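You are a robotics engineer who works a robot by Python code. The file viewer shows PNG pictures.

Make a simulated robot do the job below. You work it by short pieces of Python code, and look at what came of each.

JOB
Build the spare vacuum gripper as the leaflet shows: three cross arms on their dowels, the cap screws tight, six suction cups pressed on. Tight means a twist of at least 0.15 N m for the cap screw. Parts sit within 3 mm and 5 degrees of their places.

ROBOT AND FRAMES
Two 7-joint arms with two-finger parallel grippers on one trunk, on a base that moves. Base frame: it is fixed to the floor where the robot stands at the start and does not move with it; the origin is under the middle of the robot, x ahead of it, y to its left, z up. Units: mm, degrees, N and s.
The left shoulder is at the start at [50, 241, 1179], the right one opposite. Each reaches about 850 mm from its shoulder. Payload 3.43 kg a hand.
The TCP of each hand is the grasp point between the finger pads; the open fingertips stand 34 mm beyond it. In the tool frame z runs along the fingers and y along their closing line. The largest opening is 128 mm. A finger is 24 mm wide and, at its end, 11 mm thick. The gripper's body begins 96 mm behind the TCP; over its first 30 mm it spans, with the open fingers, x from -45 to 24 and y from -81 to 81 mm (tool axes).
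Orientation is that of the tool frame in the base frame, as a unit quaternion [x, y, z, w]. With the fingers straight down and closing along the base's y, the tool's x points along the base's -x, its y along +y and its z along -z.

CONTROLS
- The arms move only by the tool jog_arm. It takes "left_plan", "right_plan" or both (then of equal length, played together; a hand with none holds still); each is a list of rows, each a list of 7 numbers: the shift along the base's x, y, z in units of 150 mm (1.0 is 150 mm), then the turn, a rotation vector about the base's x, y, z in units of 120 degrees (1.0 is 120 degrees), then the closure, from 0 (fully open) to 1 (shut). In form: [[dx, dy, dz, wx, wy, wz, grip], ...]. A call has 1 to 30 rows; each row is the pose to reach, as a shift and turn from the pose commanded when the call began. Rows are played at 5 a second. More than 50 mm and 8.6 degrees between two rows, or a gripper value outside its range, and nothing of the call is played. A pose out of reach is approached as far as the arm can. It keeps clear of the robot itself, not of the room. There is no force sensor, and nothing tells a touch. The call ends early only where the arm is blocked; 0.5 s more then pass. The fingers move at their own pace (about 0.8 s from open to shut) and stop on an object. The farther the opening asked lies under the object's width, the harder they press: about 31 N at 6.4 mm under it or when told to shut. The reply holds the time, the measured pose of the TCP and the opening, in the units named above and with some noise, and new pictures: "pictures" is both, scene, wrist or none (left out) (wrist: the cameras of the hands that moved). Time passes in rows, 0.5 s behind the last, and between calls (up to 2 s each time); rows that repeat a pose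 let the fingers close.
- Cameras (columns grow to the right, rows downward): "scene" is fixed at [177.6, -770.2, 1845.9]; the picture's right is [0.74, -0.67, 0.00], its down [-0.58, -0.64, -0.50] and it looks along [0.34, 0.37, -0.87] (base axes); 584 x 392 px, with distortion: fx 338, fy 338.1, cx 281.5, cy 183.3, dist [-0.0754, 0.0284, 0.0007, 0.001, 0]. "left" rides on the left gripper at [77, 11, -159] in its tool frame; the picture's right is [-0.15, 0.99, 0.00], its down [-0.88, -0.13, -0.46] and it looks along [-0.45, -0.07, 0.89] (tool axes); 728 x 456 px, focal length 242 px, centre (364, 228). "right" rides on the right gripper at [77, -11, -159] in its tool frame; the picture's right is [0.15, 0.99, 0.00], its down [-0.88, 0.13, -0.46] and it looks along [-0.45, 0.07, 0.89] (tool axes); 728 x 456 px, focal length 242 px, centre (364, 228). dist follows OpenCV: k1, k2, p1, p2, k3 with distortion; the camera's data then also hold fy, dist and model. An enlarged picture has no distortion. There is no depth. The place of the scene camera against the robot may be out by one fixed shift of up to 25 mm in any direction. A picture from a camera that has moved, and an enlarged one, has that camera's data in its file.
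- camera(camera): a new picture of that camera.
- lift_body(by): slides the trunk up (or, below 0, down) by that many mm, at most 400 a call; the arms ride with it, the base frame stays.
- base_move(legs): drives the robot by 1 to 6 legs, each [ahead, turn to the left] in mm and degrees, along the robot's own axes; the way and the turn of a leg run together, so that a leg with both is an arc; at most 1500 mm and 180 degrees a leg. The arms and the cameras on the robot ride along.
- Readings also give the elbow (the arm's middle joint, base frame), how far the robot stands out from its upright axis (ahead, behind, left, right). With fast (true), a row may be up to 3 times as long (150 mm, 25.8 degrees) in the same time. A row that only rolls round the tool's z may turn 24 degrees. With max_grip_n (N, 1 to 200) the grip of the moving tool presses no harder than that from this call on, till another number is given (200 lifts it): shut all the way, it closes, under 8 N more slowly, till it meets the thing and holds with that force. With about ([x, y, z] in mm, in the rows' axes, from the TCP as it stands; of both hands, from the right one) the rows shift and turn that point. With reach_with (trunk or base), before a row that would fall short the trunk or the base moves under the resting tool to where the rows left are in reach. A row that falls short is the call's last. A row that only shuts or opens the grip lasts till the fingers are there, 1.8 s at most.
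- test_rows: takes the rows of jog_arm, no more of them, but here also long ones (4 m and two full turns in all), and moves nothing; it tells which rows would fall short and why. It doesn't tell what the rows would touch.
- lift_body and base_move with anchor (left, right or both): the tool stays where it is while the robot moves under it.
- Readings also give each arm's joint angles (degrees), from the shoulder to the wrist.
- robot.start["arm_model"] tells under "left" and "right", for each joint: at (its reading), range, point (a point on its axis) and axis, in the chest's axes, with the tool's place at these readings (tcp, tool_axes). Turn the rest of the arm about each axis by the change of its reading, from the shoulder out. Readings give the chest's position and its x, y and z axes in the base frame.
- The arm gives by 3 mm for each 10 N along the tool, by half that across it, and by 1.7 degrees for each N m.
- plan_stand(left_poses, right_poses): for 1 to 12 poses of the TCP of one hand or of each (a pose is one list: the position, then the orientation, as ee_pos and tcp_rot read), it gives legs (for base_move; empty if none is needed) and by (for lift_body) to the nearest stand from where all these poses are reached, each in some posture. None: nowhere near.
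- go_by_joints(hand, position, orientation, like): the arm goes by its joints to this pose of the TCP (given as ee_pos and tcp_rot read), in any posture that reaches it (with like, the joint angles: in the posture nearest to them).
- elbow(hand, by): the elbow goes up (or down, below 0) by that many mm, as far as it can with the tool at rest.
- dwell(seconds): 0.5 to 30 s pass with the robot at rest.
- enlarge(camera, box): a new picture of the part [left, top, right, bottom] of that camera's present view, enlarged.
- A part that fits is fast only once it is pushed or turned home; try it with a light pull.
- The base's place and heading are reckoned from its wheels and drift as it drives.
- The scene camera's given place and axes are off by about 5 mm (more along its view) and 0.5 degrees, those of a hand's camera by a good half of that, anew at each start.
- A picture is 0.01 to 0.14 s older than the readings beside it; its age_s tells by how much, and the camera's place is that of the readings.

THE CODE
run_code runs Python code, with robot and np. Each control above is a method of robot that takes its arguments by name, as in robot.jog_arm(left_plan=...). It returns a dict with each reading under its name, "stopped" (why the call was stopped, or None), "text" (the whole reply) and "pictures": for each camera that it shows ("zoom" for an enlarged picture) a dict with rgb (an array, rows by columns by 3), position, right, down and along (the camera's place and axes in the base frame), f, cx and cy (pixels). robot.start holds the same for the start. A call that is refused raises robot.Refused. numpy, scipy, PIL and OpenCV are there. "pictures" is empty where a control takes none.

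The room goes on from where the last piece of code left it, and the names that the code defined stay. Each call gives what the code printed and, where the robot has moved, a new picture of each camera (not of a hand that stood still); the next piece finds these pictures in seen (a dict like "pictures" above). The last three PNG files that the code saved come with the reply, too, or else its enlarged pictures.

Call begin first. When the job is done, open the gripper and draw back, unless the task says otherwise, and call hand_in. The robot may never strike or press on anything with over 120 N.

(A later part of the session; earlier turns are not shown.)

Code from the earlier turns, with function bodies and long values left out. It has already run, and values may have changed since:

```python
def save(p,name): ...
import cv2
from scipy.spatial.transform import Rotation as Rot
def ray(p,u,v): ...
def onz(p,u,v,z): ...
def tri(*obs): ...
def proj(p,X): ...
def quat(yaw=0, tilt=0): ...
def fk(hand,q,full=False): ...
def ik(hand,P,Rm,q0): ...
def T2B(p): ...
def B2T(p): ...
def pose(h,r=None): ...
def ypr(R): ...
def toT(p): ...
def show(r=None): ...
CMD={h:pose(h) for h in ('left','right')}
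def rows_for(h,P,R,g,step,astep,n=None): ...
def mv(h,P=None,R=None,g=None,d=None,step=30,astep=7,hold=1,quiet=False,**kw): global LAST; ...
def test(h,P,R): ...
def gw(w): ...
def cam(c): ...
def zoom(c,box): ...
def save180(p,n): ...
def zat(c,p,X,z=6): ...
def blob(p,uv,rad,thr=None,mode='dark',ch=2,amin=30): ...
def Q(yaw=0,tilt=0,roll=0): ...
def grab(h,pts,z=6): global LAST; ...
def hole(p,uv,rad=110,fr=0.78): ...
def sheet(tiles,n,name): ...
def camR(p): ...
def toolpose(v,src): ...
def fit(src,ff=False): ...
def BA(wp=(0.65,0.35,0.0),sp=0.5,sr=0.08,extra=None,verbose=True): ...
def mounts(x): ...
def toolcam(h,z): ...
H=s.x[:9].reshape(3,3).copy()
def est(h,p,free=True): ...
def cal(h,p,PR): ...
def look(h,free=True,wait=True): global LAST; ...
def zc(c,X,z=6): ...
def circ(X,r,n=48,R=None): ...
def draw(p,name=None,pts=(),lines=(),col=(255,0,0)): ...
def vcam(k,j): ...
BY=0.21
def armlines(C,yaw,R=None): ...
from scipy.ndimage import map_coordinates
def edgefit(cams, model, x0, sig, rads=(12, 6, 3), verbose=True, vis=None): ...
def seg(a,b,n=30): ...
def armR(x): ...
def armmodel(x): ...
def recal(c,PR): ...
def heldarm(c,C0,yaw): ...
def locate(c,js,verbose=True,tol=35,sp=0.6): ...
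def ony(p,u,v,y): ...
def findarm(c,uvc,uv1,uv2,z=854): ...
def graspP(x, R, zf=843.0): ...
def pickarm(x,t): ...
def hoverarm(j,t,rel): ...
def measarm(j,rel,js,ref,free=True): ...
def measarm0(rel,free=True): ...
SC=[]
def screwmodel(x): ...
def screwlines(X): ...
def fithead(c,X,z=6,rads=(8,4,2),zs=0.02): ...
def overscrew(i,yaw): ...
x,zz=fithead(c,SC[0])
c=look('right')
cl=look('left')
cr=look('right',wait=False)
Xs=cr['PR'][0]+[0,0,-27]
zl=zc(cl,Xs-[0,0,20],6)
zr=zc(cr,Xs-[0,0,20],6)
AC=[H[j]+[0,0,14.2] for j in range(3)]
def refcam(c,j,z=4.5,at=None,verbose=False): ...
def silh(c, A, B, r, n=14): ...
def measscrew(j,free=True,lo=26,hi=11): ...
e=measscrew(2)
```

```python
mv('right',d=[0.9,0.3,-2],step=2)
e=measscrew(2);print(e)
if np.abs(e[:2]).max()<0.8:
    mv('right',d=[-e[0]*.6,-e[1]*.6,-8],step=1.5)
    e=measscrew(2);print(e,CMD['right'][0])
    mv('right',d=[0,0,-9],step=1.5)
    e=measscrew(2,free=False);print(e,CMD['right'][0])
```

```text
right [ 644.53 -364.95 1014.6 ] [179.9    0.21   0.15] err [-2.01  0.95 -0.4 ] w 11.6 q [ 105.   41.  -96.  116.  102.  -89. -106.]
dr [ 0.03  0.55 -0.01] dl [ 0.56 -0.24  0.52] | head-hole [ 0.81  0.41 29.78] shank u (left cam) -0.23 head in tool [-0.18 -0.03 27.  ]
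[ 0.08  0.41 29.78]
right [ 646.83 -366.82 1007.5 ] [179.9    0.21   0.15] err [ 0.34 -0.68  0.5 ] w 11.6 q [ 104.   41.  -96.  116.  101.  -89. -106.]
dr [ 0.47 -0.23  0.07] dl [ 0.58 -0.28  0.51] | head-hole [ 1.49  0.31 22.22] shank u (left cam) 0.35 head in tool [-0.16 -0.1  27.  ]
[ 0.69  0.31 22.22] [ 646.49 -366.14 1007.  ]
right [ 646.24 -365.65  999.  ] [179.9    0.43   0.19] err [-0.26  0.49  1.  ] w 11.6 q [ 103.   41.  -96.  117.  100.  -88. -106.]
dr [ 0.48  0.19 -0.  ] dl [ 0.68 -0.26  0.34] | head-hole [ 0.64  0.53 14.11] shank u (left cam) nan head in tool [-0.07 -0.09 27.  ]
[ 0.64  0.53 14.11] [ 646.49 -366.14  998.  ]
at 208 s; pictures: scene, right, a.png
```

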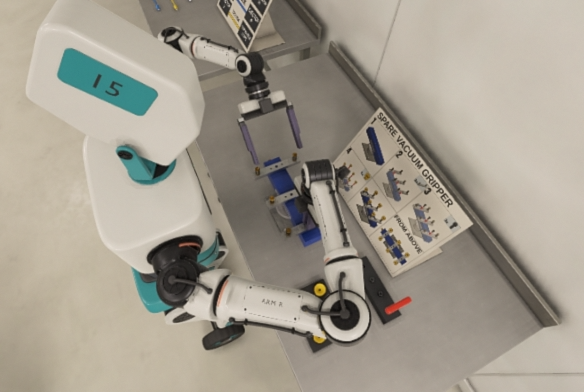

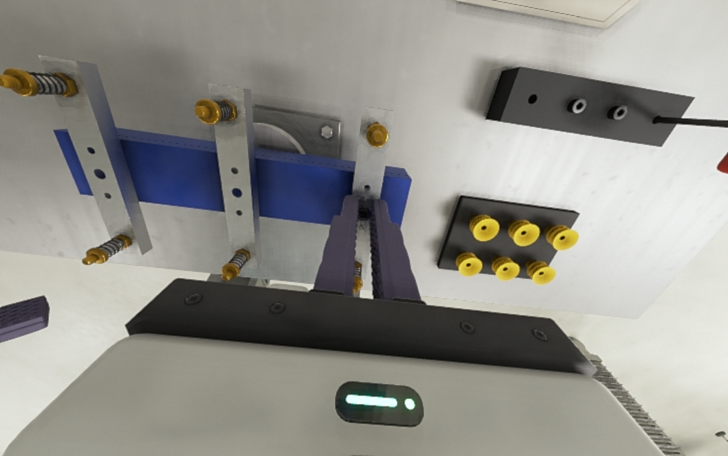

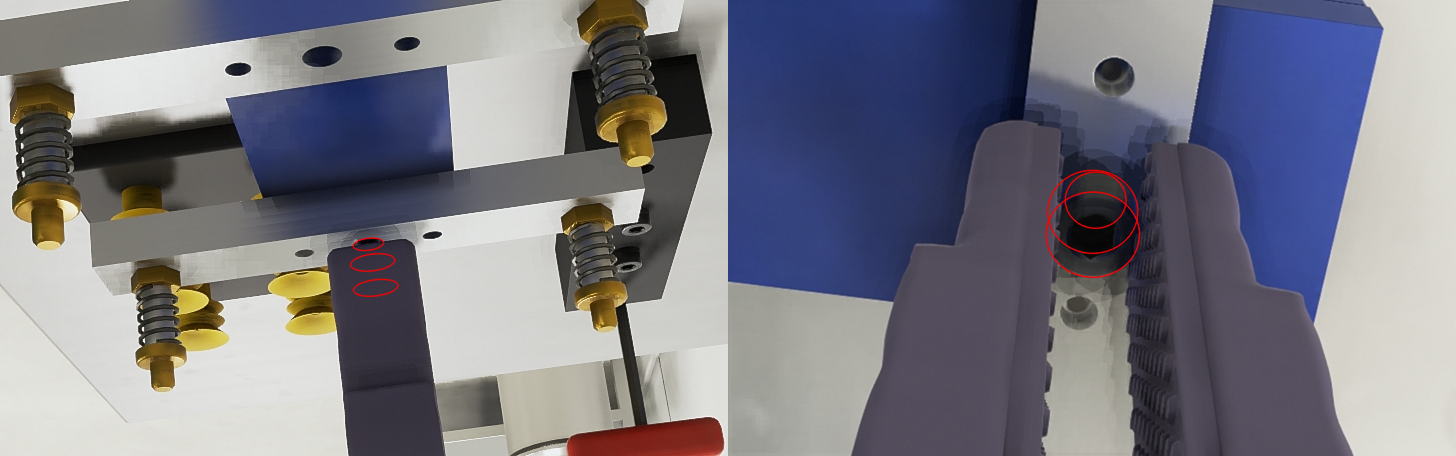

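```python
mv('right',d=[-0.3,-0.3,-3],step=1)
e=measscrew(2,free=False);print(e,CMD['right'][0])
```

```text
right [ 646.11 -365.59  998.9 ] [179.78   0.19   0.26] err [-0.08  0.86  3.9 ] w 11.6 q [ 103.   42.  -96.  117.  100.  -88. -105.]
dr [0.85 0.24 0.01] dl [ 1.   -0.13  0.22] | head-hole [ 0.68  0.6  14.38] shank u (left cam) nan head in tool [-0.1  -0.09 27.  ]
[ 0.68  0.6  14.38] [ 646.19 -366.44  995.  ]
at 210 s; pictures: scene, a.png
```

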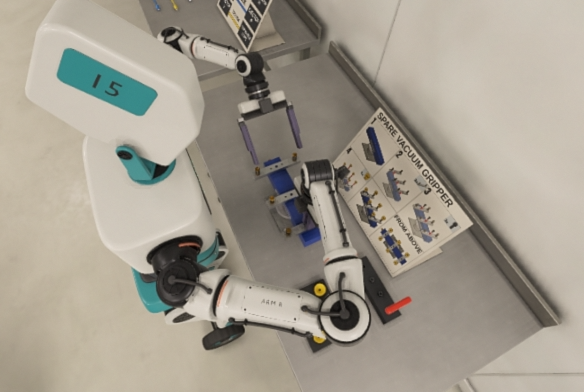

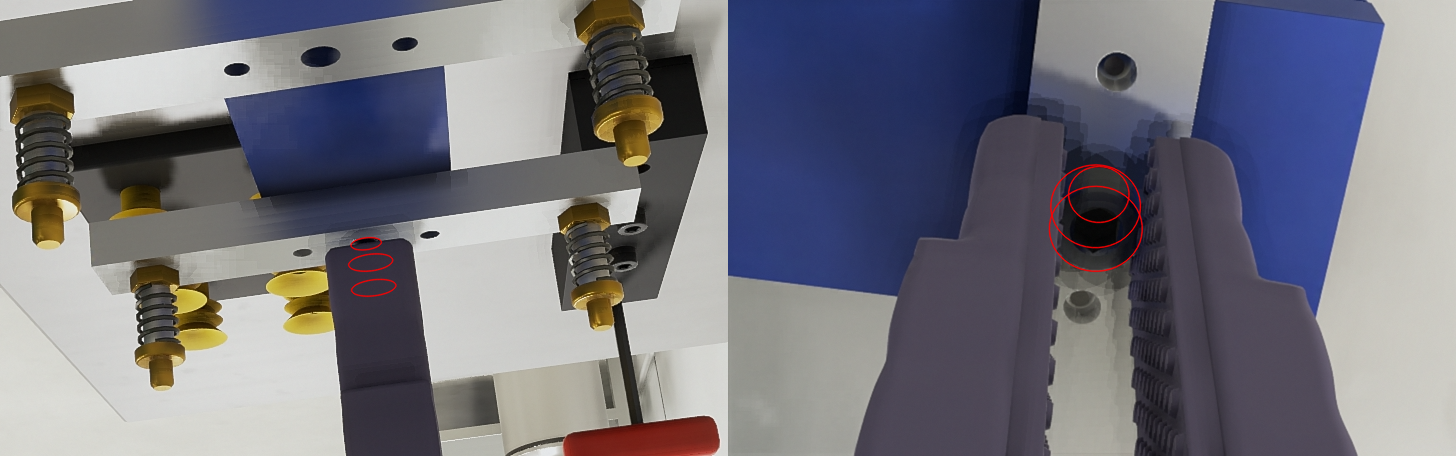

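```python
def spin(h,dy,dz=0,astep=8,dxy=(0,0),quiet=False):
    n=int(np.ceil(abs(dy)/135))
    for k in range(n):
        r=mv(h,d=[dxy[0]/n,dxy[1]/n,dz/n],R=Rot.from_euler('z',dy/n,degrees=True)*CMD[h][1],astep=astep,hold=0 if k<n-1 else 1,quiet=quiet)
        if r['stopped']: break
    return r
mv('right',d=[-0.5,0,1.5],step=1)
spin('right',-180,-0.6,dxy=(-0.6,0))
e=measscrew(2,free=False);print(e,CMD['right'][0])
```

```text
right [ 646.14 -365.68  998.9 ] [179.9    0.09   0.13] err [0.45 0.76 2.4 ] w 11.6 q [ 103.   42.  -96.  117.  100.  -88. -105.]
right [ 643.99 -366.5   997.9 ] [90.22  0.25 -0.04] err [-1.4  -0.05  1.7 ] w 11.6 q [ 107.   42. -101.  118.  101.  -84.  -16.]
right [ 642.31 -365.57  998.5 ] [ 0.14 -0.13  0.1 ] err [-2.78  0.87  2.6 ] w 11.6 q [ 113.   40. -107.  117.  105.  -80.   73.]
dr [-0.25  0.45 -0.03] dl [ 0.95 -0.07  0.17] | head-hole [-1.39  0.3  13.83] shank u (left cam) nan head in tool [-0.16  0.02 27.  ]
[-1.39  0.3  13.83] [ 645.09 -366.44  995.9 ]
at 216 s; pictures: scene, right, a.png
```

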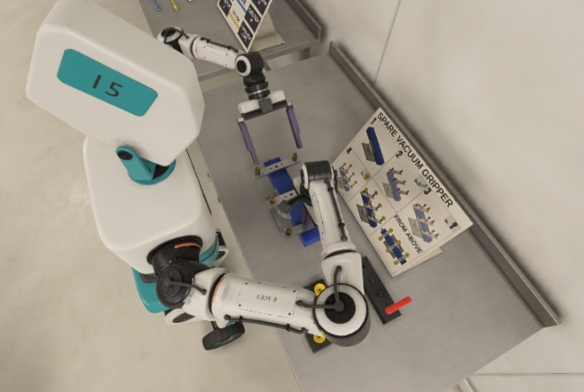

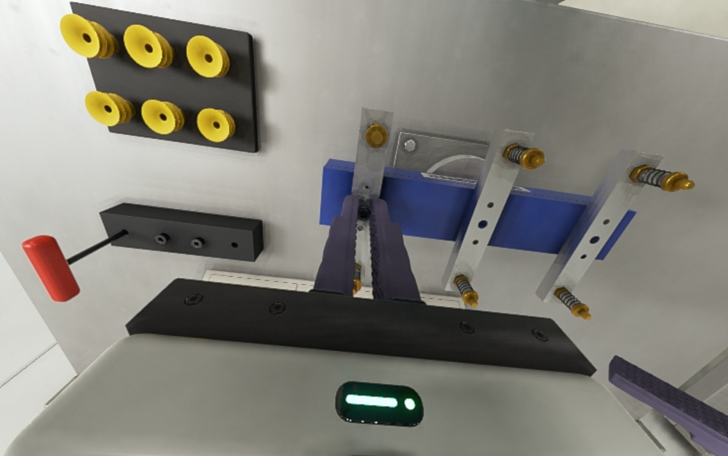

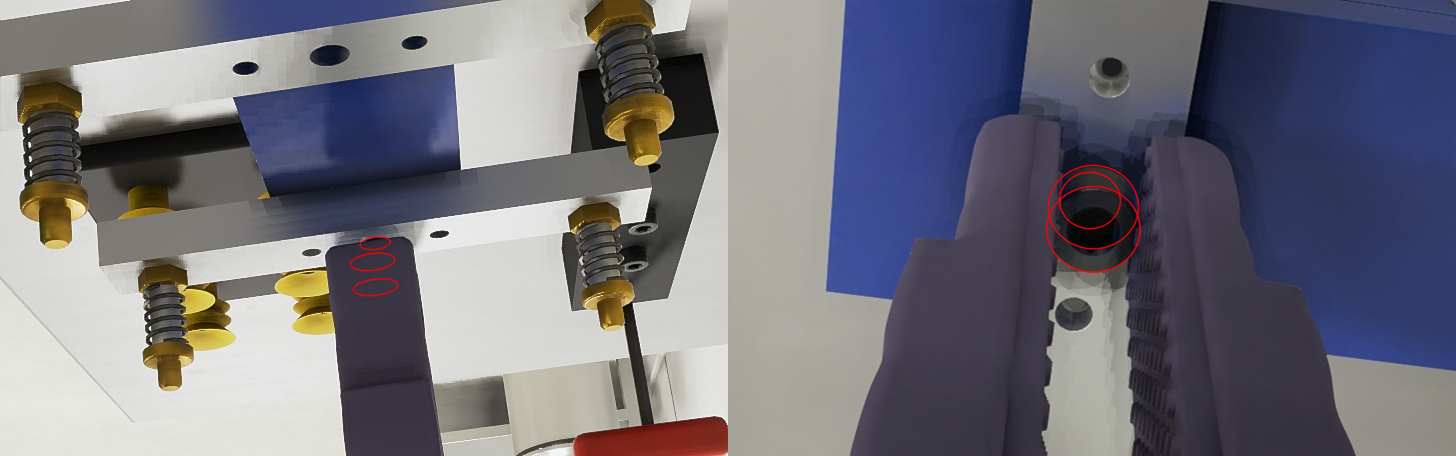

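```python
spin('right',-80,-0.3,dxy=(0.3,0))
e=measscrew(2,free=False);print(e,CMD['right'][0])
mv('right',d=[0,0,5.5],step=1)
e=measscrew(2,free=False);print(e,CMD['right'][0])
```

```text
right [ 644.91 -364.19  997.7 ] [-79.83  -0.51   0.29] err [-0.48  2.25  2.1 ] w 11.6 q [ 118.   39. -114.  118.  107.  -75.  152.]
dr [0.12 0.77 0.01] dl [ 0.63 -0.06 -0.13] | head-hole [-0.67  1.04 13.27] shank u (left cam) nan head in tool [-0.19 -0.05 27.  ]
[-0.67  1.04 13.27] [ 645.39 -366.44  995.6 ]
right [ 644.94 -364.29  997.8 ] [-79.83  -0.58   0.2 ] err [-0.45  2.16 -3.3 ] w 11.6 q [ 118.   39. -114.  118.  107.  -75.  152.]
dr [ 0.46  0.35 -0.03] dl [ 0.06 -0.45  0.82] | head-hole [-0.48  0.86 12.97] shank u (left cam) nan head in tool [-0.21 -0.08 27.  ]
[-0.48  0.86 12.97] [ 645.39 -366.44 1001.1 ]
at 221 s; pictures: scene, right, a.png
```

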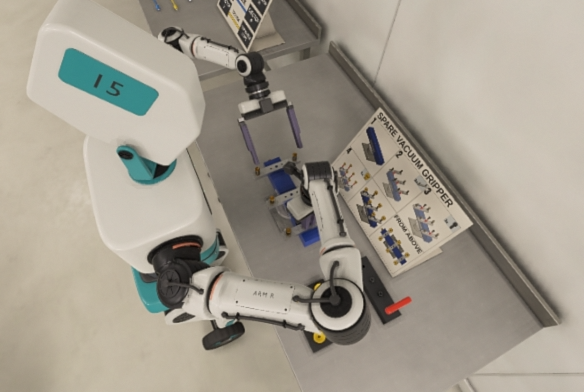

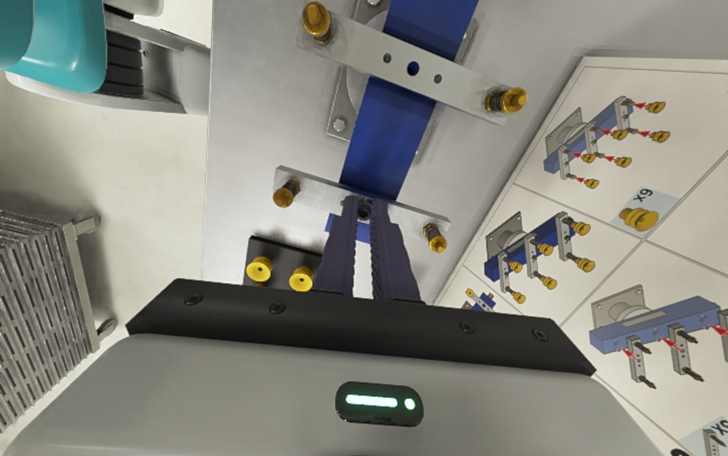

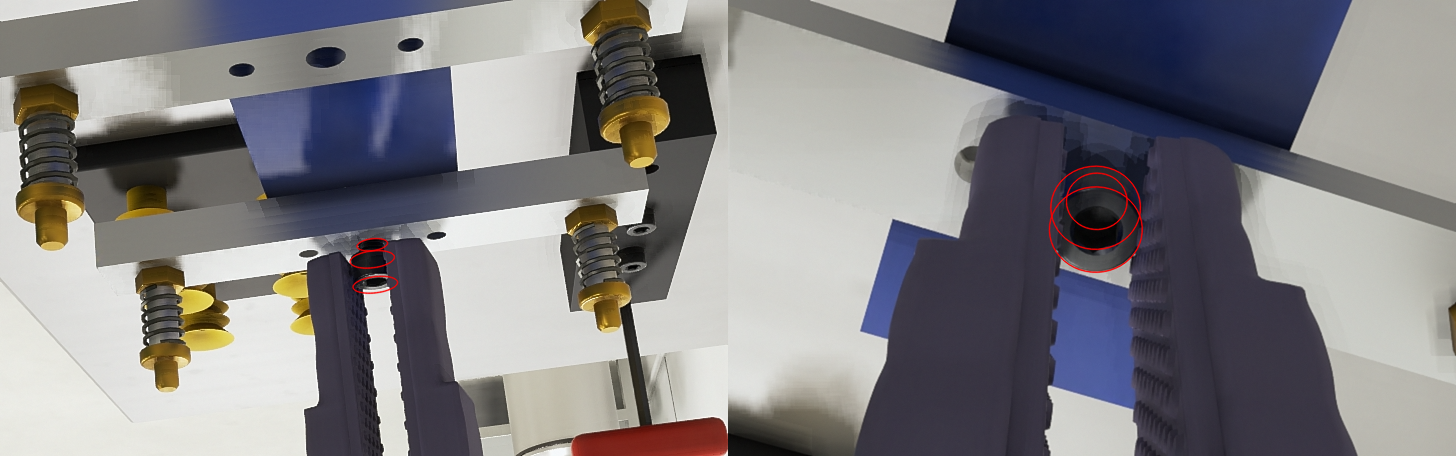

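```python
def headh(j,guess,name='a.png'):
    cl=look('left');cl,dl=refcam(cl,j,5.5);zl=zc(cl,AC[j]+[0,0,8],6)
    def m(x):
        X=AC[j]+[x[0],0,x[1]];return [circ(X,6.4,48)]+silh(zl,X-[0,0,1.5],X-[0,0,7],6.5,8)
    x=edgefit([zl],m,np.array([0,guess]),np.array([1,3.]),rads=(4,3,2),verbose=False)
    X=AC[j]+[x[0],0,x[1]];u=proj(zl,AC[j]+[0,0,7]);a=np.asarray(zl['rgb']).astype('uint8');b=draw(zl,lines=screwlines(X))
    sheet([cv2.resize(cv2.getRectSubPix(i,(160,120),tuple(u)),None,fx=4,fy=4,interpolation=cv2.INTER_CUBIC) for i in (a,b)],2,name)
    print('head top above arm',x[1].round(2),'u',x[0].round(2));return x[1]
mv('right',d=[0,0,-3.4],step=2)
mv('right',g=gw(34),hold=2)
mv('right',[AC[2][0],AC[2][1],997])
spin('right',170,astep=20,quiet=True)
headh(2,12.1)
```

```text
right [ 644.94 -364.29  997.7 ] [-79.91  -0.57   0.04] err [-0.45  2.16 -0.  ] w 11.6 q [ 118.   39. -114.  118.  107.  -75.  152.]
right [ 644.9  -367.67  996.4 ] [-79.83   0.05   0.41] err [-0.49 -1.22 -1.3 ] w 34.5 q [ 118.   39. -114.  118.  107.  -76.  152.]
right [ 644.49 -366.75  996.1 ] [-79.75   0.05   0.41] err [-0.35 -0.55 -0.9 ] w 34.5 q [ 118.   39. -114.  118.  107.  -76.  152.]
head top above arm 11.72 u -0.22
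at 227 s; pictures: scene, right, a.png
```

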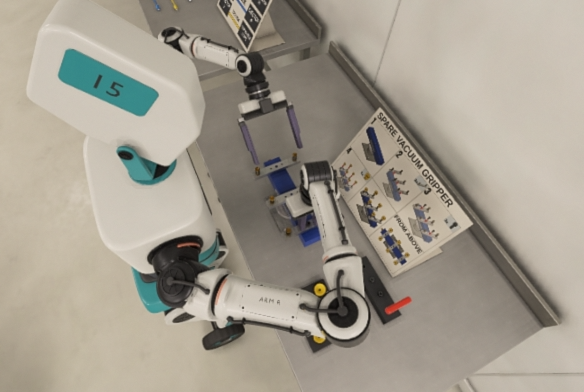

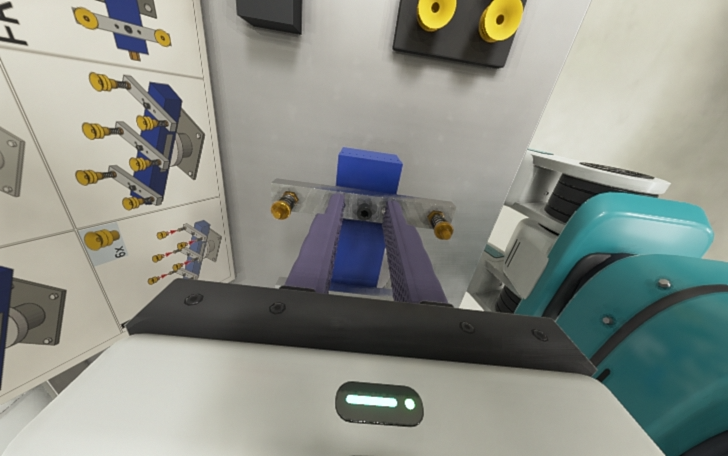

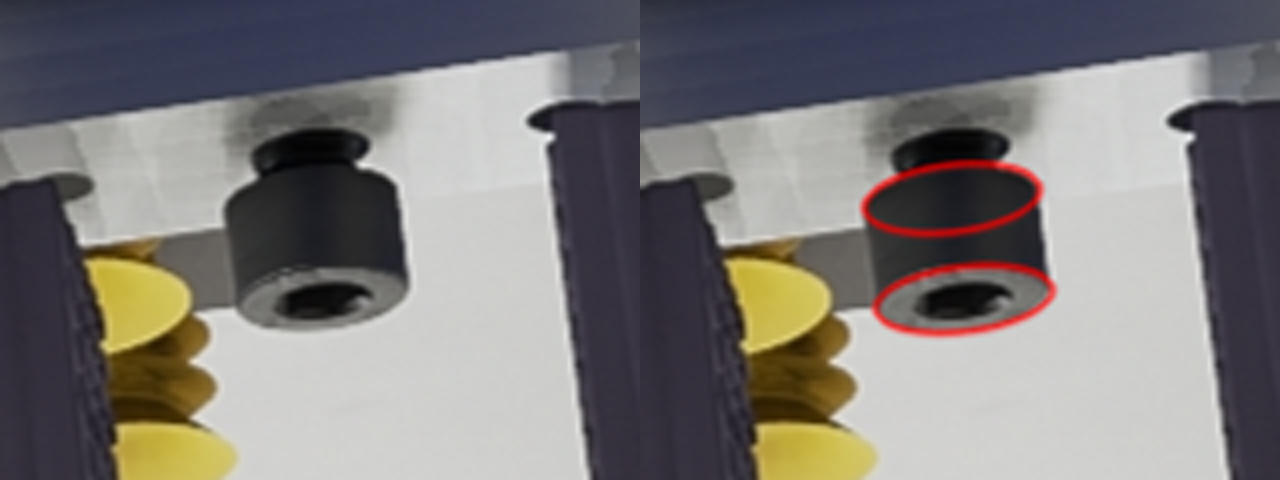

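```python
def yawof(h):
    y=ypr(CMD[h][1])[0]
    return y+360 if y<-100 else y
def stroke(j,h0,y0=230,y1=-80):
    z=AC[j][2]+max(h0-8,1.3)+34+0.9
    spin('right',y0-yawof('right'),astep=20,quiet=True)
    mv('right',[AC[j][0],AC[j][1],z],quiet=True)
    mv('right',g=1.0,hold=2)
    spin('right',y1-y0,-1.25*(y0-y1)/360*min(1,max(h0-8,0)/1.1),astep=12)
    mv('right',g=gw(34),hold=2,quiet=True)
    spin('right',90-yawof('right'),astep=20,quiet=True)
    return headh(j,max(8,h0-1.25*(y0-y1)/360))
h=stroke(2,11.72)
```

```text
right [ 642.76 -365.95  995.8 ] [-130.     -0.03   -0.11] err [-2.08  0.25 -0.67] w 11.7 q [ 101.   42.  -95.  118.   99.  -89. -155.]
right [ 643.89 -365.89  994.5 ] [126.91   0.32  -0.05] err [-0.94  0.3  -1.61] w 11.7 q [ 106.   42. -100.  117.  101.  -85.  -53.]
right [ 644.49 -366.12  994.1 ] [23.13  0.35  0.21] err [-0.34  0.08 -1.65] w 11.7 q [ 111.   41. -106.  118.  103.  -81.   50.]
right [ 644.18 -366.43  994.7 ] [-80.24   0.16   0.01] err [-0.66 -0.23 -0.7 ] w 11.7 q [ 118.   39. -114.  118.  107.  -76.  152.]
head top above arm 10.64 u -0.26
at 242 s; pictures: scene, a.png
```

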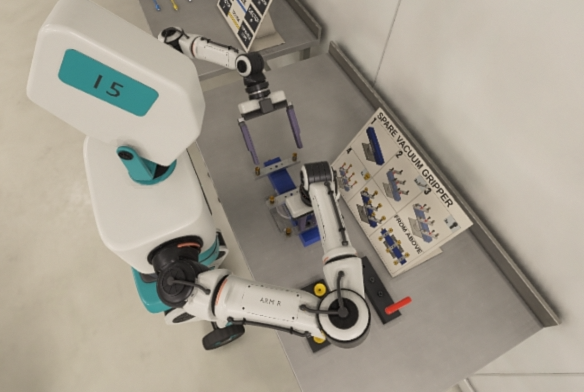

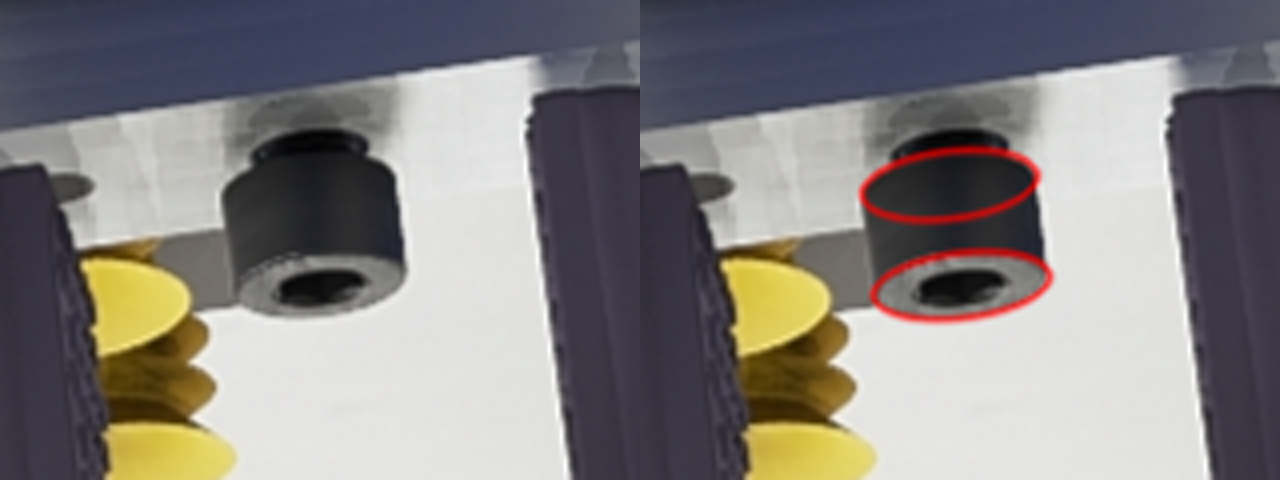

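```python
h=stroke(2,h)
h=stroke(2,h)
```

```text
right [ 643.01 -365.76  995.1 ] [-130.11    0.25    0.05] err [-1.83  0.43 -0.29] w 11.9 q [ 102.   42.  -95.  117.   99.  -89. -155.]
right [ 643.39 -365.32  994.6 ] [126.59   0.09   0.07] err [-1.45  0.88 -0.43] w 11.8 q [ 105.   42. -100.  118.  100.  -85.  -52.]
right [ 643.67 -365.55  994.2 ] [23.24  0.12  0.11] err [-1.16  0.65 -0.47] w 11.8 q [ 111.   41. -105.  118.  103.  -82.   50.]
right [ 644.15 -365.07  995.2 ] [-80.15  -0.01   0.16] err [-0.69  1.13  0.89] w 11.9 q [ 118.   39. -114.  118.  107.  -75.  152.]
head top above arm 9.59 u -0.29
right [ 643.19 -367.28  994.3 ] [-130.      0.03    0.11] err [-1.64 -1.08 -0.05] w 11.9 q [ 101.   42.  -95.  118.   98.  -89. -155.]
right [ 642.86 -364.66  994.7 ] [127.     0.41   0.01] err [-1.98  1.54  0.71] w 11.9 q [105.  42. -99. 117. 101. -86. -53.]
right [ 645.19 -365.99  992.2 ] [23.13  0.23  0.1 ] err [ 0.35  0.2  -1.43] w 11.8 q [ 110.   41. -105.  118.  102.  -81.   51.]
right [ 644.84 -366.53  991.9 ] [-80.24   0.07   0.09] err [ 0.   -0.33 -1.37] w 11.8 q [ 117.   39. -113.  118.  106.  -76.  153.]
head top above arm 8.75 u -0.27
at 273 s; pictures: scene, a.png
```

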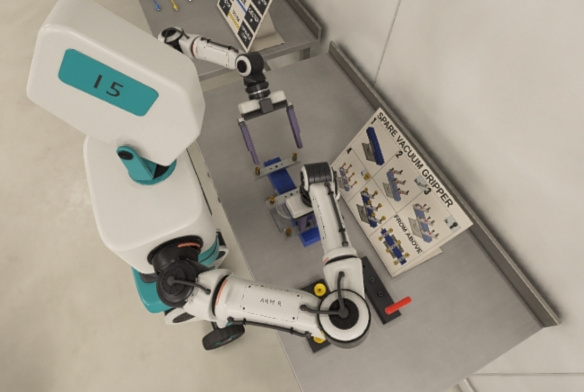

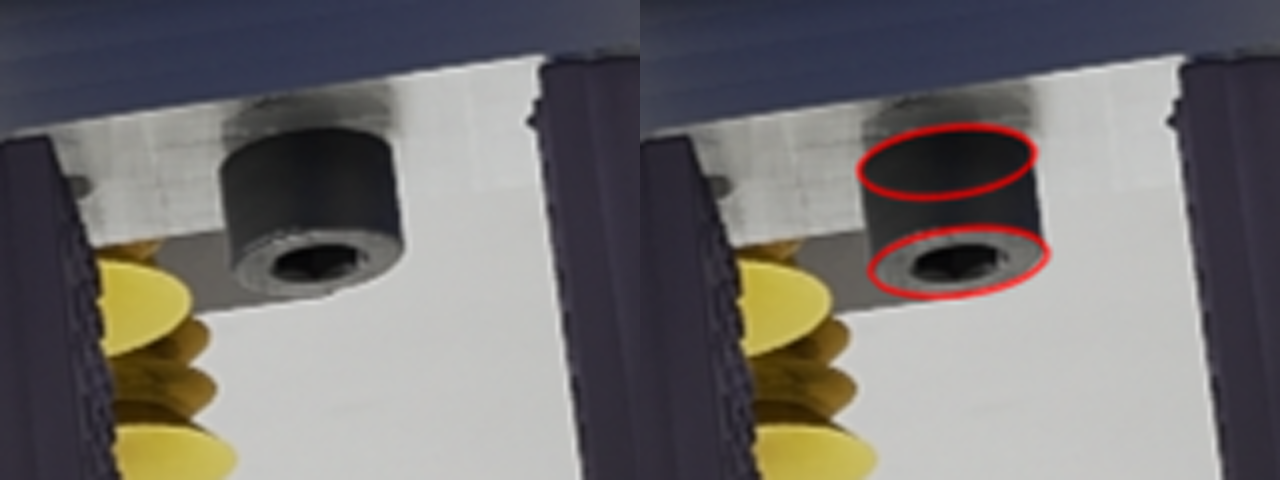

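```python
def rect(z,X,half=8,ppm=12):
    # top-down patch: columns = -v (to the robot's right), rows = -u
    n=2*half*ppm;g=(np.arange(n)-(n-1)/2)/ppm;dv,du=np.meshgrid(-g,-g)
    W=np.stack([X[0]+du,X[1]+dv,X[2]+0*du],-1)-z['position'];d=W@z['along']
    return cv2.remap(np.asarray(z['rgb']).astype('uint8'),(z['cx']+z['f']*(W@z['right'])/d).astype('float32'),(z['cy']+z['f']*(W@z['down'])/d).astype('float32'),cv2.INTER_CUBIC)
def hexpts(X,ang,af=6.2,n=7):
    r=af/np.sqrt(3);c=[np.array(X)+r*np.array([np.cos(np.radians(ang+60*k)),np.sin(np.radians(ang+60*k)),0]) for k in range(7)]
    return [seg(c[k]*.85+c[k+1]*.15,c[k]*.15+c[k+1]*.85,n) for k in range(6)]
def hexang(z,X,af=6.2):
    # angle (mod 60) of a hex corner in the bench frame
    g=cv2.GaussianBlur(np.asarray(z['rgb']).astype(np.float32).mean(2),(0,0),0.8);best=[]
    def smp(P):
        d=P-z['position'];w=d@z['along'];return map_coordinates(g,[z['cy']+z['f']*(d@z['down'])/w,z['cx']+z['f']*(d@z['right'])/w],order=1)
    angs=np.arange(0,60,1.);sc_=[]
    for a in angs:
        b=0
        for dx in (-.12,0,.12):
          for dy in (-.12,0,.12):
            Y=X+[dx,dy,0];o=smp(np.vstack(hexpts(Y,a,af+0.4)));i=smp(np.vstack(hexpts(Y,a,af-0.4)));b=max(b,np.sqrt(np.abs(o-i)).mean())
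        sc_.append(b)
    sc_=np.array(sc_);return angs[sc_.argmax()],(sc_.max()/sc_.min()).round(2)
def hexlook(j,h,free=False):
    cr=look('right',free=free);X,zr=fithead(cr,AC[j]+[0,0,h],rads=(9,5,3,2),zs=0.02)
    a,q=hexang(zr,X);im=rect(zr,X).astype(float);im=np.clip((im/np.percentile(im[40:150,40:150],97))**0.7*220,0,255).astype('uint8')
    y=ypr(cr['PR'][1])[0];cv2.putText(im,f'{y:.0f} hex {a:.0f}',(2,14),0,0.5,(255,255,0))
    for k in range(6):
        t=np.radians(a+60*k);cv2.circle(im,(int(95.5-12*4.3*np.sin(t)),int(95.5-12*4.3*np.cos(t))),2,(255,0,0),-1)
    return a,q,im,X,cr
j=2
spin('right',230-yawof('right'),astep=20,quiet=True)
mv('right',[AC[j][0],AC[j][1],AC[j][2]+36.2],quiet=True)
tiles=[]
a,q,im,X,cr=hexlook(j,8.6,True);tiles.append(im);print(a,q)
mv('right',g=1.0,hold=2)
for k in range(7):
    spin('right',-40,-0.08,astep=10)
    a,q,im,X,cr=hexlook(j,8.3);tiles.append(im);print('hex',a,q,'rel',(a-yawof('right'))%60)
sheet(tiles,4,'a.png')
```

```text
24.0 1.21
right [ 643.2 -365.7  992.3] [-129.86    0.22   -0.06] err [-1.64  0.5  -1.75] w 12.4 q [ 101.   42.  -94.  118.   98.  -89. -155.]
right [ 643.07 -366.27  993.5 ] [-169.82    0.35   -0.09] err [-1.77 -0.07 -0.47] w 12.4 q [ 102.   42.  -96.  117.   99.  -88. -115.]
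hex 42.0 1.19 rel 32.0
right [ 643.2  -366.02  993.4 ] [150.4    0.56  -0.13] err [-1.64  0.18 -0.49] w 12.4 q [104.  42. -98. 117. 100. -86. -76.]
hex 6.0 1.18 rel 36.0
right [ 643.07 -365.64  992.5 ] [109.98   0.41   0.24] err [-1.76  0.56 -1.31] w 12.3 q [ 106.   42. -101.  117.  101.  -84.  -36.]
hex 27.0 1.2 rel 37.000000000000014
right [ 643.29 -365.67  992.4 ] [70.15  0.2   0.16] err [-1.54  0.53 -1.33] w 12.3 q [ 107.   41. -103.  118.  101.  -83.    4.]
hex 48.0 1.17 rel 38.000000000000014
right [ 643.39 -365.96  992.4 ] [30.02  0.35  0.08] err [-1.45  0.24 -1.25] w 12.3 q [ 109.   41. -105.  118.  102.  -81.   44.]
hex 54.0 1.25 rel 24.000000000000007
right [ 643.04 -366.18  992.4 ] [-9.93  0.42  0.22] err [-1.8   0.02 -1.17] w 12.0 q [ 111.   41. -108.  118.  102.  -79.   84.]
hex 13.0 1.06 rel 23.000000000000007
right [ 645.47 -366.53  993.7 ] [-50.04   0.16  -0.03] err [ 0.64 -0.33  0.21] w 11.6 q [ 114.   40. -110.  118.  104.  -78.  123.]
hex 15.0 1.17 rel 5.0
at 290 s; pictures: scene, right, a.png
```

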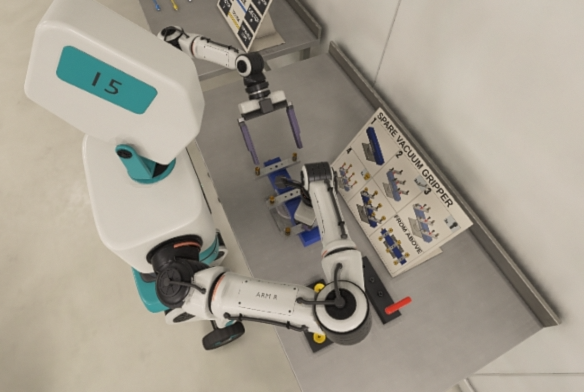

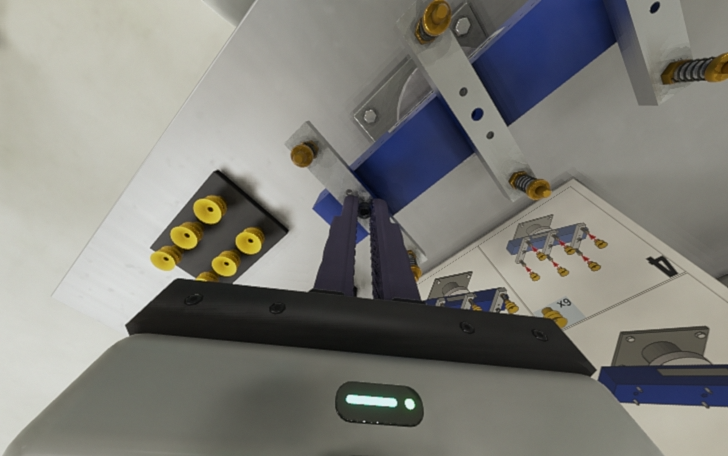

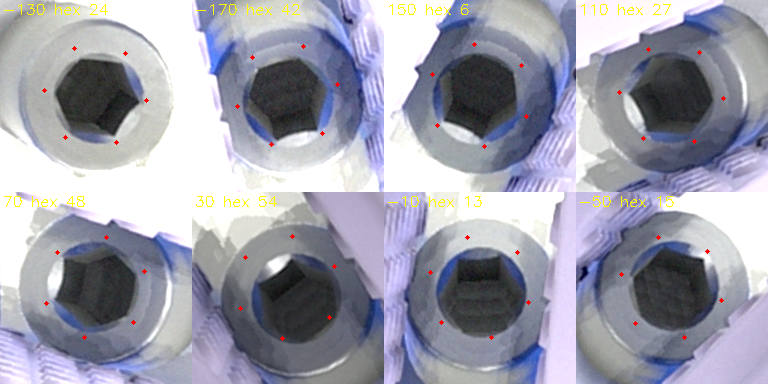

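```python
mv('right',g=gw(34),hold=2,quiet=True)
spin('right',90-yawof('right'),astep=20,quiet=True)
headh(2,7.9,'b.png')
mv('right',d=[0,0,60])
mv('right',[700,-470,1060],Q(0))
mv('left',[645,-30,1062],Q(-90,45))
overscrew(1,0)
```

```text
head top above arm 7.98 u 0.07
right [ 643.9  -364.31 1054.4 ] [90.06  0.09 -0.07] err [-0.94  1.89  0.91] w 34.4 q [113.  41. -97. 115. 109. -90. -17.]
right [ 698.65 -470.32 1058.8 ] [-0.22  0.21  0.15] err [-1.35 -0.32 -1.2 ] w 34.4 q [ 117.   52. -107.  105.  107.  -91.   51.]
left [ 646.54  -29.75 1061.  ] [-89.96  45.05   0.05] err [ 1.54  0.25 -1.  ] w 127.9 q [ 79.  74. -71. 116. 126. -69. -53.]
right [ 755.44 -571.02 1030.2 ] [ 0.14 -0.11 -0.02] err [ 1.14 -0.39  0.2 ] w 31.5 q [ 112.   56. -109.   88.  102.  -90.   30.]
right [ 753.54 -571.01  934.1 ] [ 0.14 -0.    0.  ] err [-0.76 -0.39 -0.9 ] w 31.5 q [ 104.   56. -114.   90.   98.  -77.   31.]
right [ 754.84 -571.42  919.8 ] [ 0.14 -0.1  -0.13] err [ 0.54 -0.8  -2.2 ] w 31.5 q [ 102.   56. -114.   90.   97.  -76.   31.]
head [ 754.46 -570.97  883.76] tcp [ 754.6  -571.21  920.82] d [ -0.14   0.24 -37.06]
right [ 754.43 -570.82  909.3 ] [-0.1  -0.23 -0.04] err [ 0.23 -0.37 -3.08] w 31.5 q [ 101.   56. -114.   89.   96.  -75.   31.]
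head [ 753.87 -570.62  883.76] tcp [ 754.38 -570.6   910.84] d [ -0.5   -0.02 -27.07]
at 305 s; pictures: scene, right, left, b.png, a.png
```

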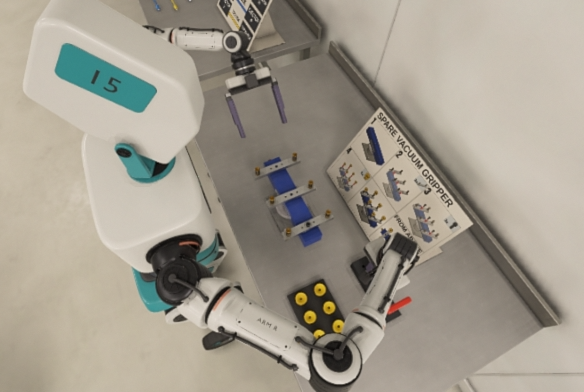

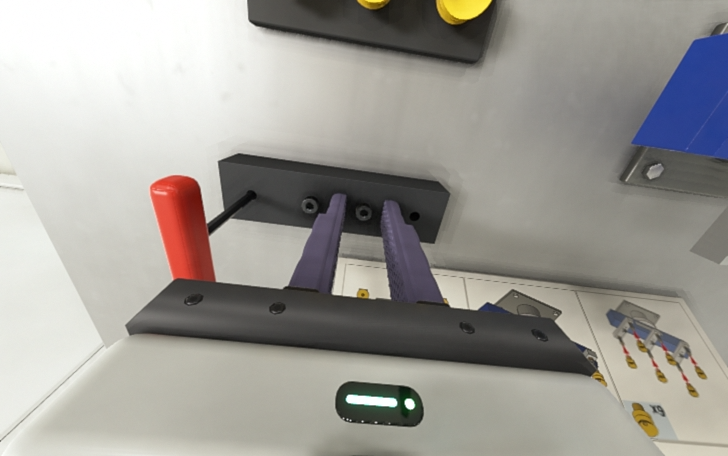

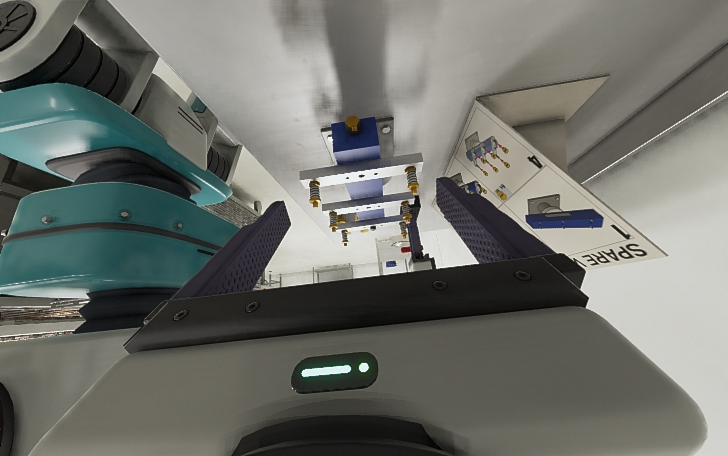

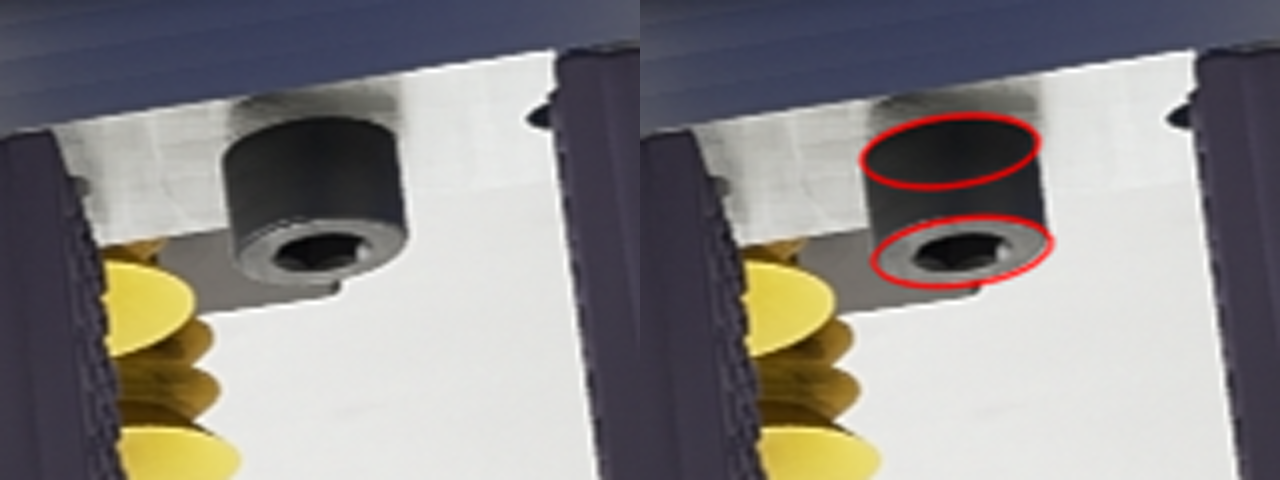

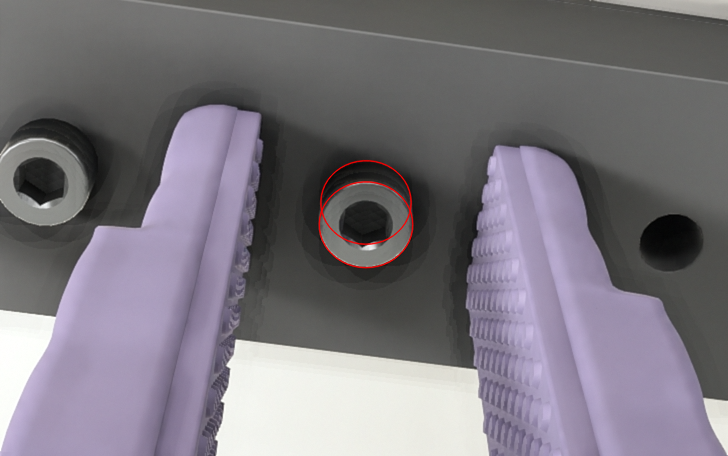

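```python
def takescrew(i,j):
    mv('right',g=1.0,hold=3)
    mv('right',d=[0,0,35],step=5)
    mv('right',[SC[i][0],SC[i][1],1070],quiet=True)
    mv('right',[AC[j][0],AC[j][1],1070],Q(0))
    spin('right',180,astep=15,quiet=True)
    mv('right',[AC[j][0],AC[j][1],1018],step=15)
    e=measscrew(j);print(e);return e
e=takescrew(1,1)
```

```text
right [ 754.37 -570.63  909.5 ] [ 0.01 -0.    0.  ] err [ 0.16 -0.18 -2.88] w 11.7 q [ 101.   56. -114.   89.   96.  -75.   31.]
right [ 753.17 -569.87  947.7 ] [ 0.01 -0.    0.  ] err [-1.03  0.59  0.32] w 11.7 q [ 104.   56. -112.   90.   98.  -80.   31.]
right [ 643.59 -254.83 1068.5 ] [-0.1 -0.   0. ] err [-0.83  0.97 -1.5 ] w 11.7 q [ 118.   20. -100.  104.  115.  -84.   80.]
right [ 644.78 -256.86 1016.2 ] [179.9    0.32   0.17] err [ 0.36 -1.06 -1.8 ] w 11.7 q [ 97.  21. -87. 106.  98. -94. -95.]
dr [-0.65 -0.46  0.04] dl [ 0.04 -0.1   0.92] | head-hole [ 2.24  0.02 32.35] shank u (left cam) 1.58 head in tool [ 0.68  0.13 27.  ]
[ 1.78  0.02 32.35]
at 318 s; pictures: scene, right, a.png
```

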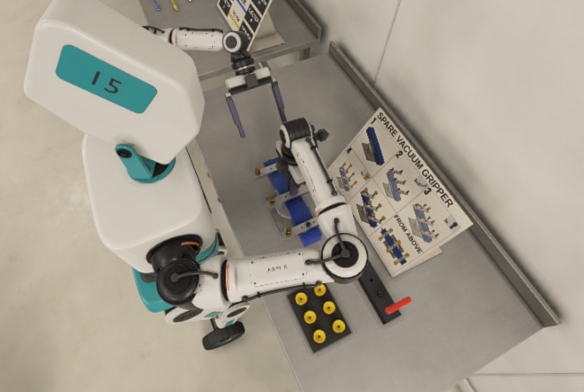

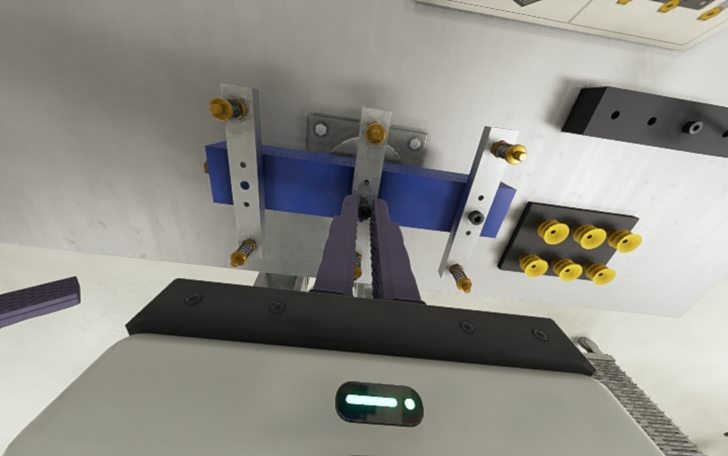

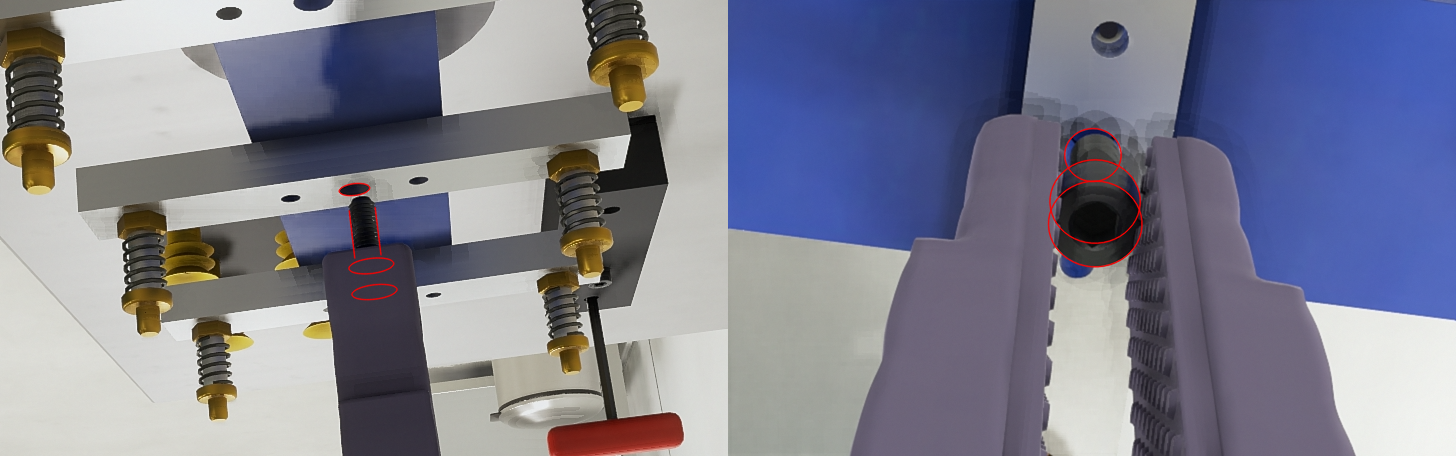

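```python
def insertscrew(j,e):
    for it in range(3):
        mv('right',d=[-e[0]*.85,-e[1]*.85,30.5-e[2]],step=2)
        e=measscrew(j);print(e)
        if np.abs(e[:2]).max()<0.7: break
    else: return False
    mv('right',d=[-e[0]*.5,-e[1]*.5,-8],step=1.5)
    e=measscrew(j);print(e,CMD['right'][0])
    assert e[2]<24
    mv('right',d=[0,0,11.6-e[2]],step=1.5)
    e=measscrew(j,free=False);print(e,CMD['right'][0]);return True
insertscrew(1,e)
```

```text
right [ 643.3  -257.14 1015.1 ] [179.9    0.21   0.15] err [ 0.38 -1.32 -1.05] w 11.7 q [ 97.  21. -87. 107.  98. -94. -94.]
dr [ 0.44 -0.57 -0.01] dl [ 0.04 -0.11  0.92] | head-hole [-0.64  0.08 30.5 ] shank u (left cam) -1.1 head in tool [ 0.59  0.06 27.  ]
[-0.97  0.08 30.5 ]
right [ 643.42 -257.2  1015.1 ] [179.9    0.32   0.17] err [-0.31 -1.32 -1.05] w 11.7 q [ 97.  21. -87. 107.  98. -94. -94.]
dr [ 0.74 -0.62 -0.03] dl [ 0.03 -0.13  0.92] | head-hole [-0.61  0.09 30.54] shank u (left cam) -1.12 head in tool [ 0.63  0.09 27.  ]
[-0.97  0.09 30.54]
right [ 644.98 -254.59 1014.4 ] [179.9    0.32   0.17] err [ 0.43  1.38 -1.71] w 11.7 q [ 97.  21. -87. 106.  98. -94. -94.]
dr [ 0.92  0.02 -0.03] dl [ 0.06 -0.13  0.92] | head-hole [ 0.68  0.83 30.47] shank u (left cam) 0.13 head in tool [ 0.64  0.04 27.  ]
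[ 0.29  0.83 30.47]
at 322 s; pictures: scene, a.png
```

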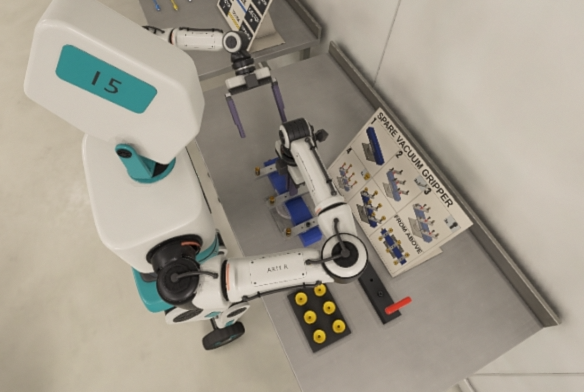

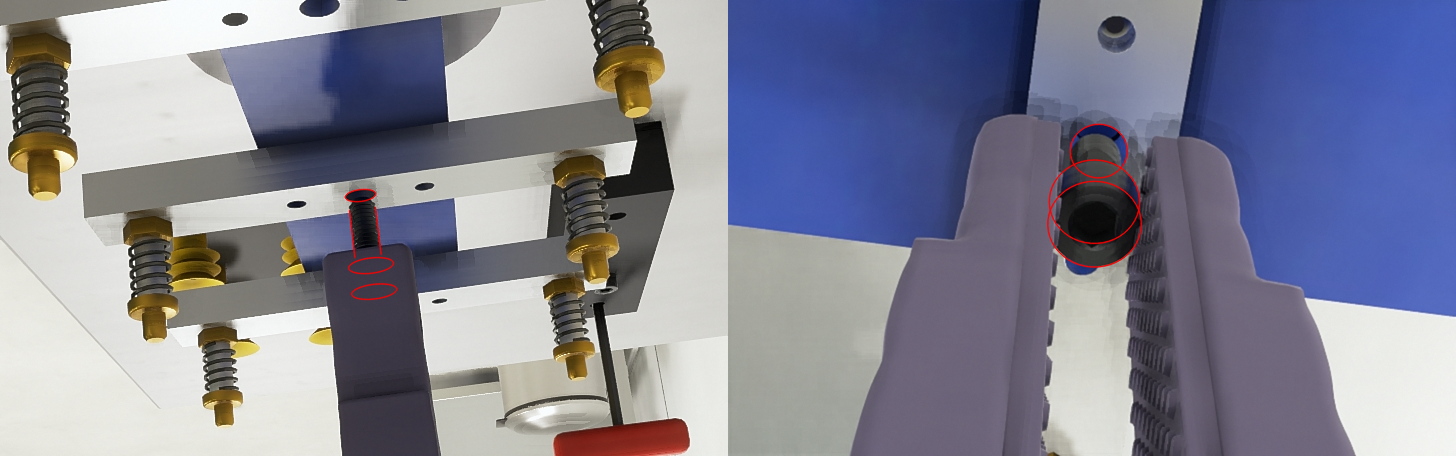

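```python
def lowerscrew(j,e):
    mv('right',d=[-e[0]*.4,-e[1]*.4,-8],step=1.5)
    e=measscrew(j);print(e,CMD['right'][0])
    assert e[2]<24
    mv('right',d=[0,0,11.6-e[2]],step=1.5)
    e=measscrew(j,free=False);print(e,CMD['right'][0]);return e
e=lowerscrew(1,np.array([0.2,0.6,30.5]))
```

```text
right [ 645.17 -254.84 1008.4 ] [179.9    0.32   0.17] err [0.69 1.37 0.29] w 11.7 q [ 97.  21. -89. 107.  98. -92. -94.]
dr [ 0.23 -0.34  0.03] dl [ 0.01 -0.12  0.94] | head-hole [ 1.18  0.79 23.4 ] shank u (left cam) 0.52 head in tool [ 0.67  0.12 27.  ]
[ 0.72  0.79 23.4 ] [ 644.48 -256.21 1008.11]
right [ 644.34 -256.16  997.8 ] [179.9    0.23   0.04] err [-0.13  0.04  1.49] w 11.7 q [ 96.  21. -90. 107.  97. -91. -94.]
dr [ 0.15 -0.19 -0.01] dl [-0.3  -0.08  1.02] | head-hole [ 0.78  0.37 13.28] shank u (left cam) nan head in tool [ 0.72 -0.   27.  ]
[ 0.78  0.37 13.28] [ 644.48 -256.21  996.31]
at 326 s; pictures: scene, right, a.png
```

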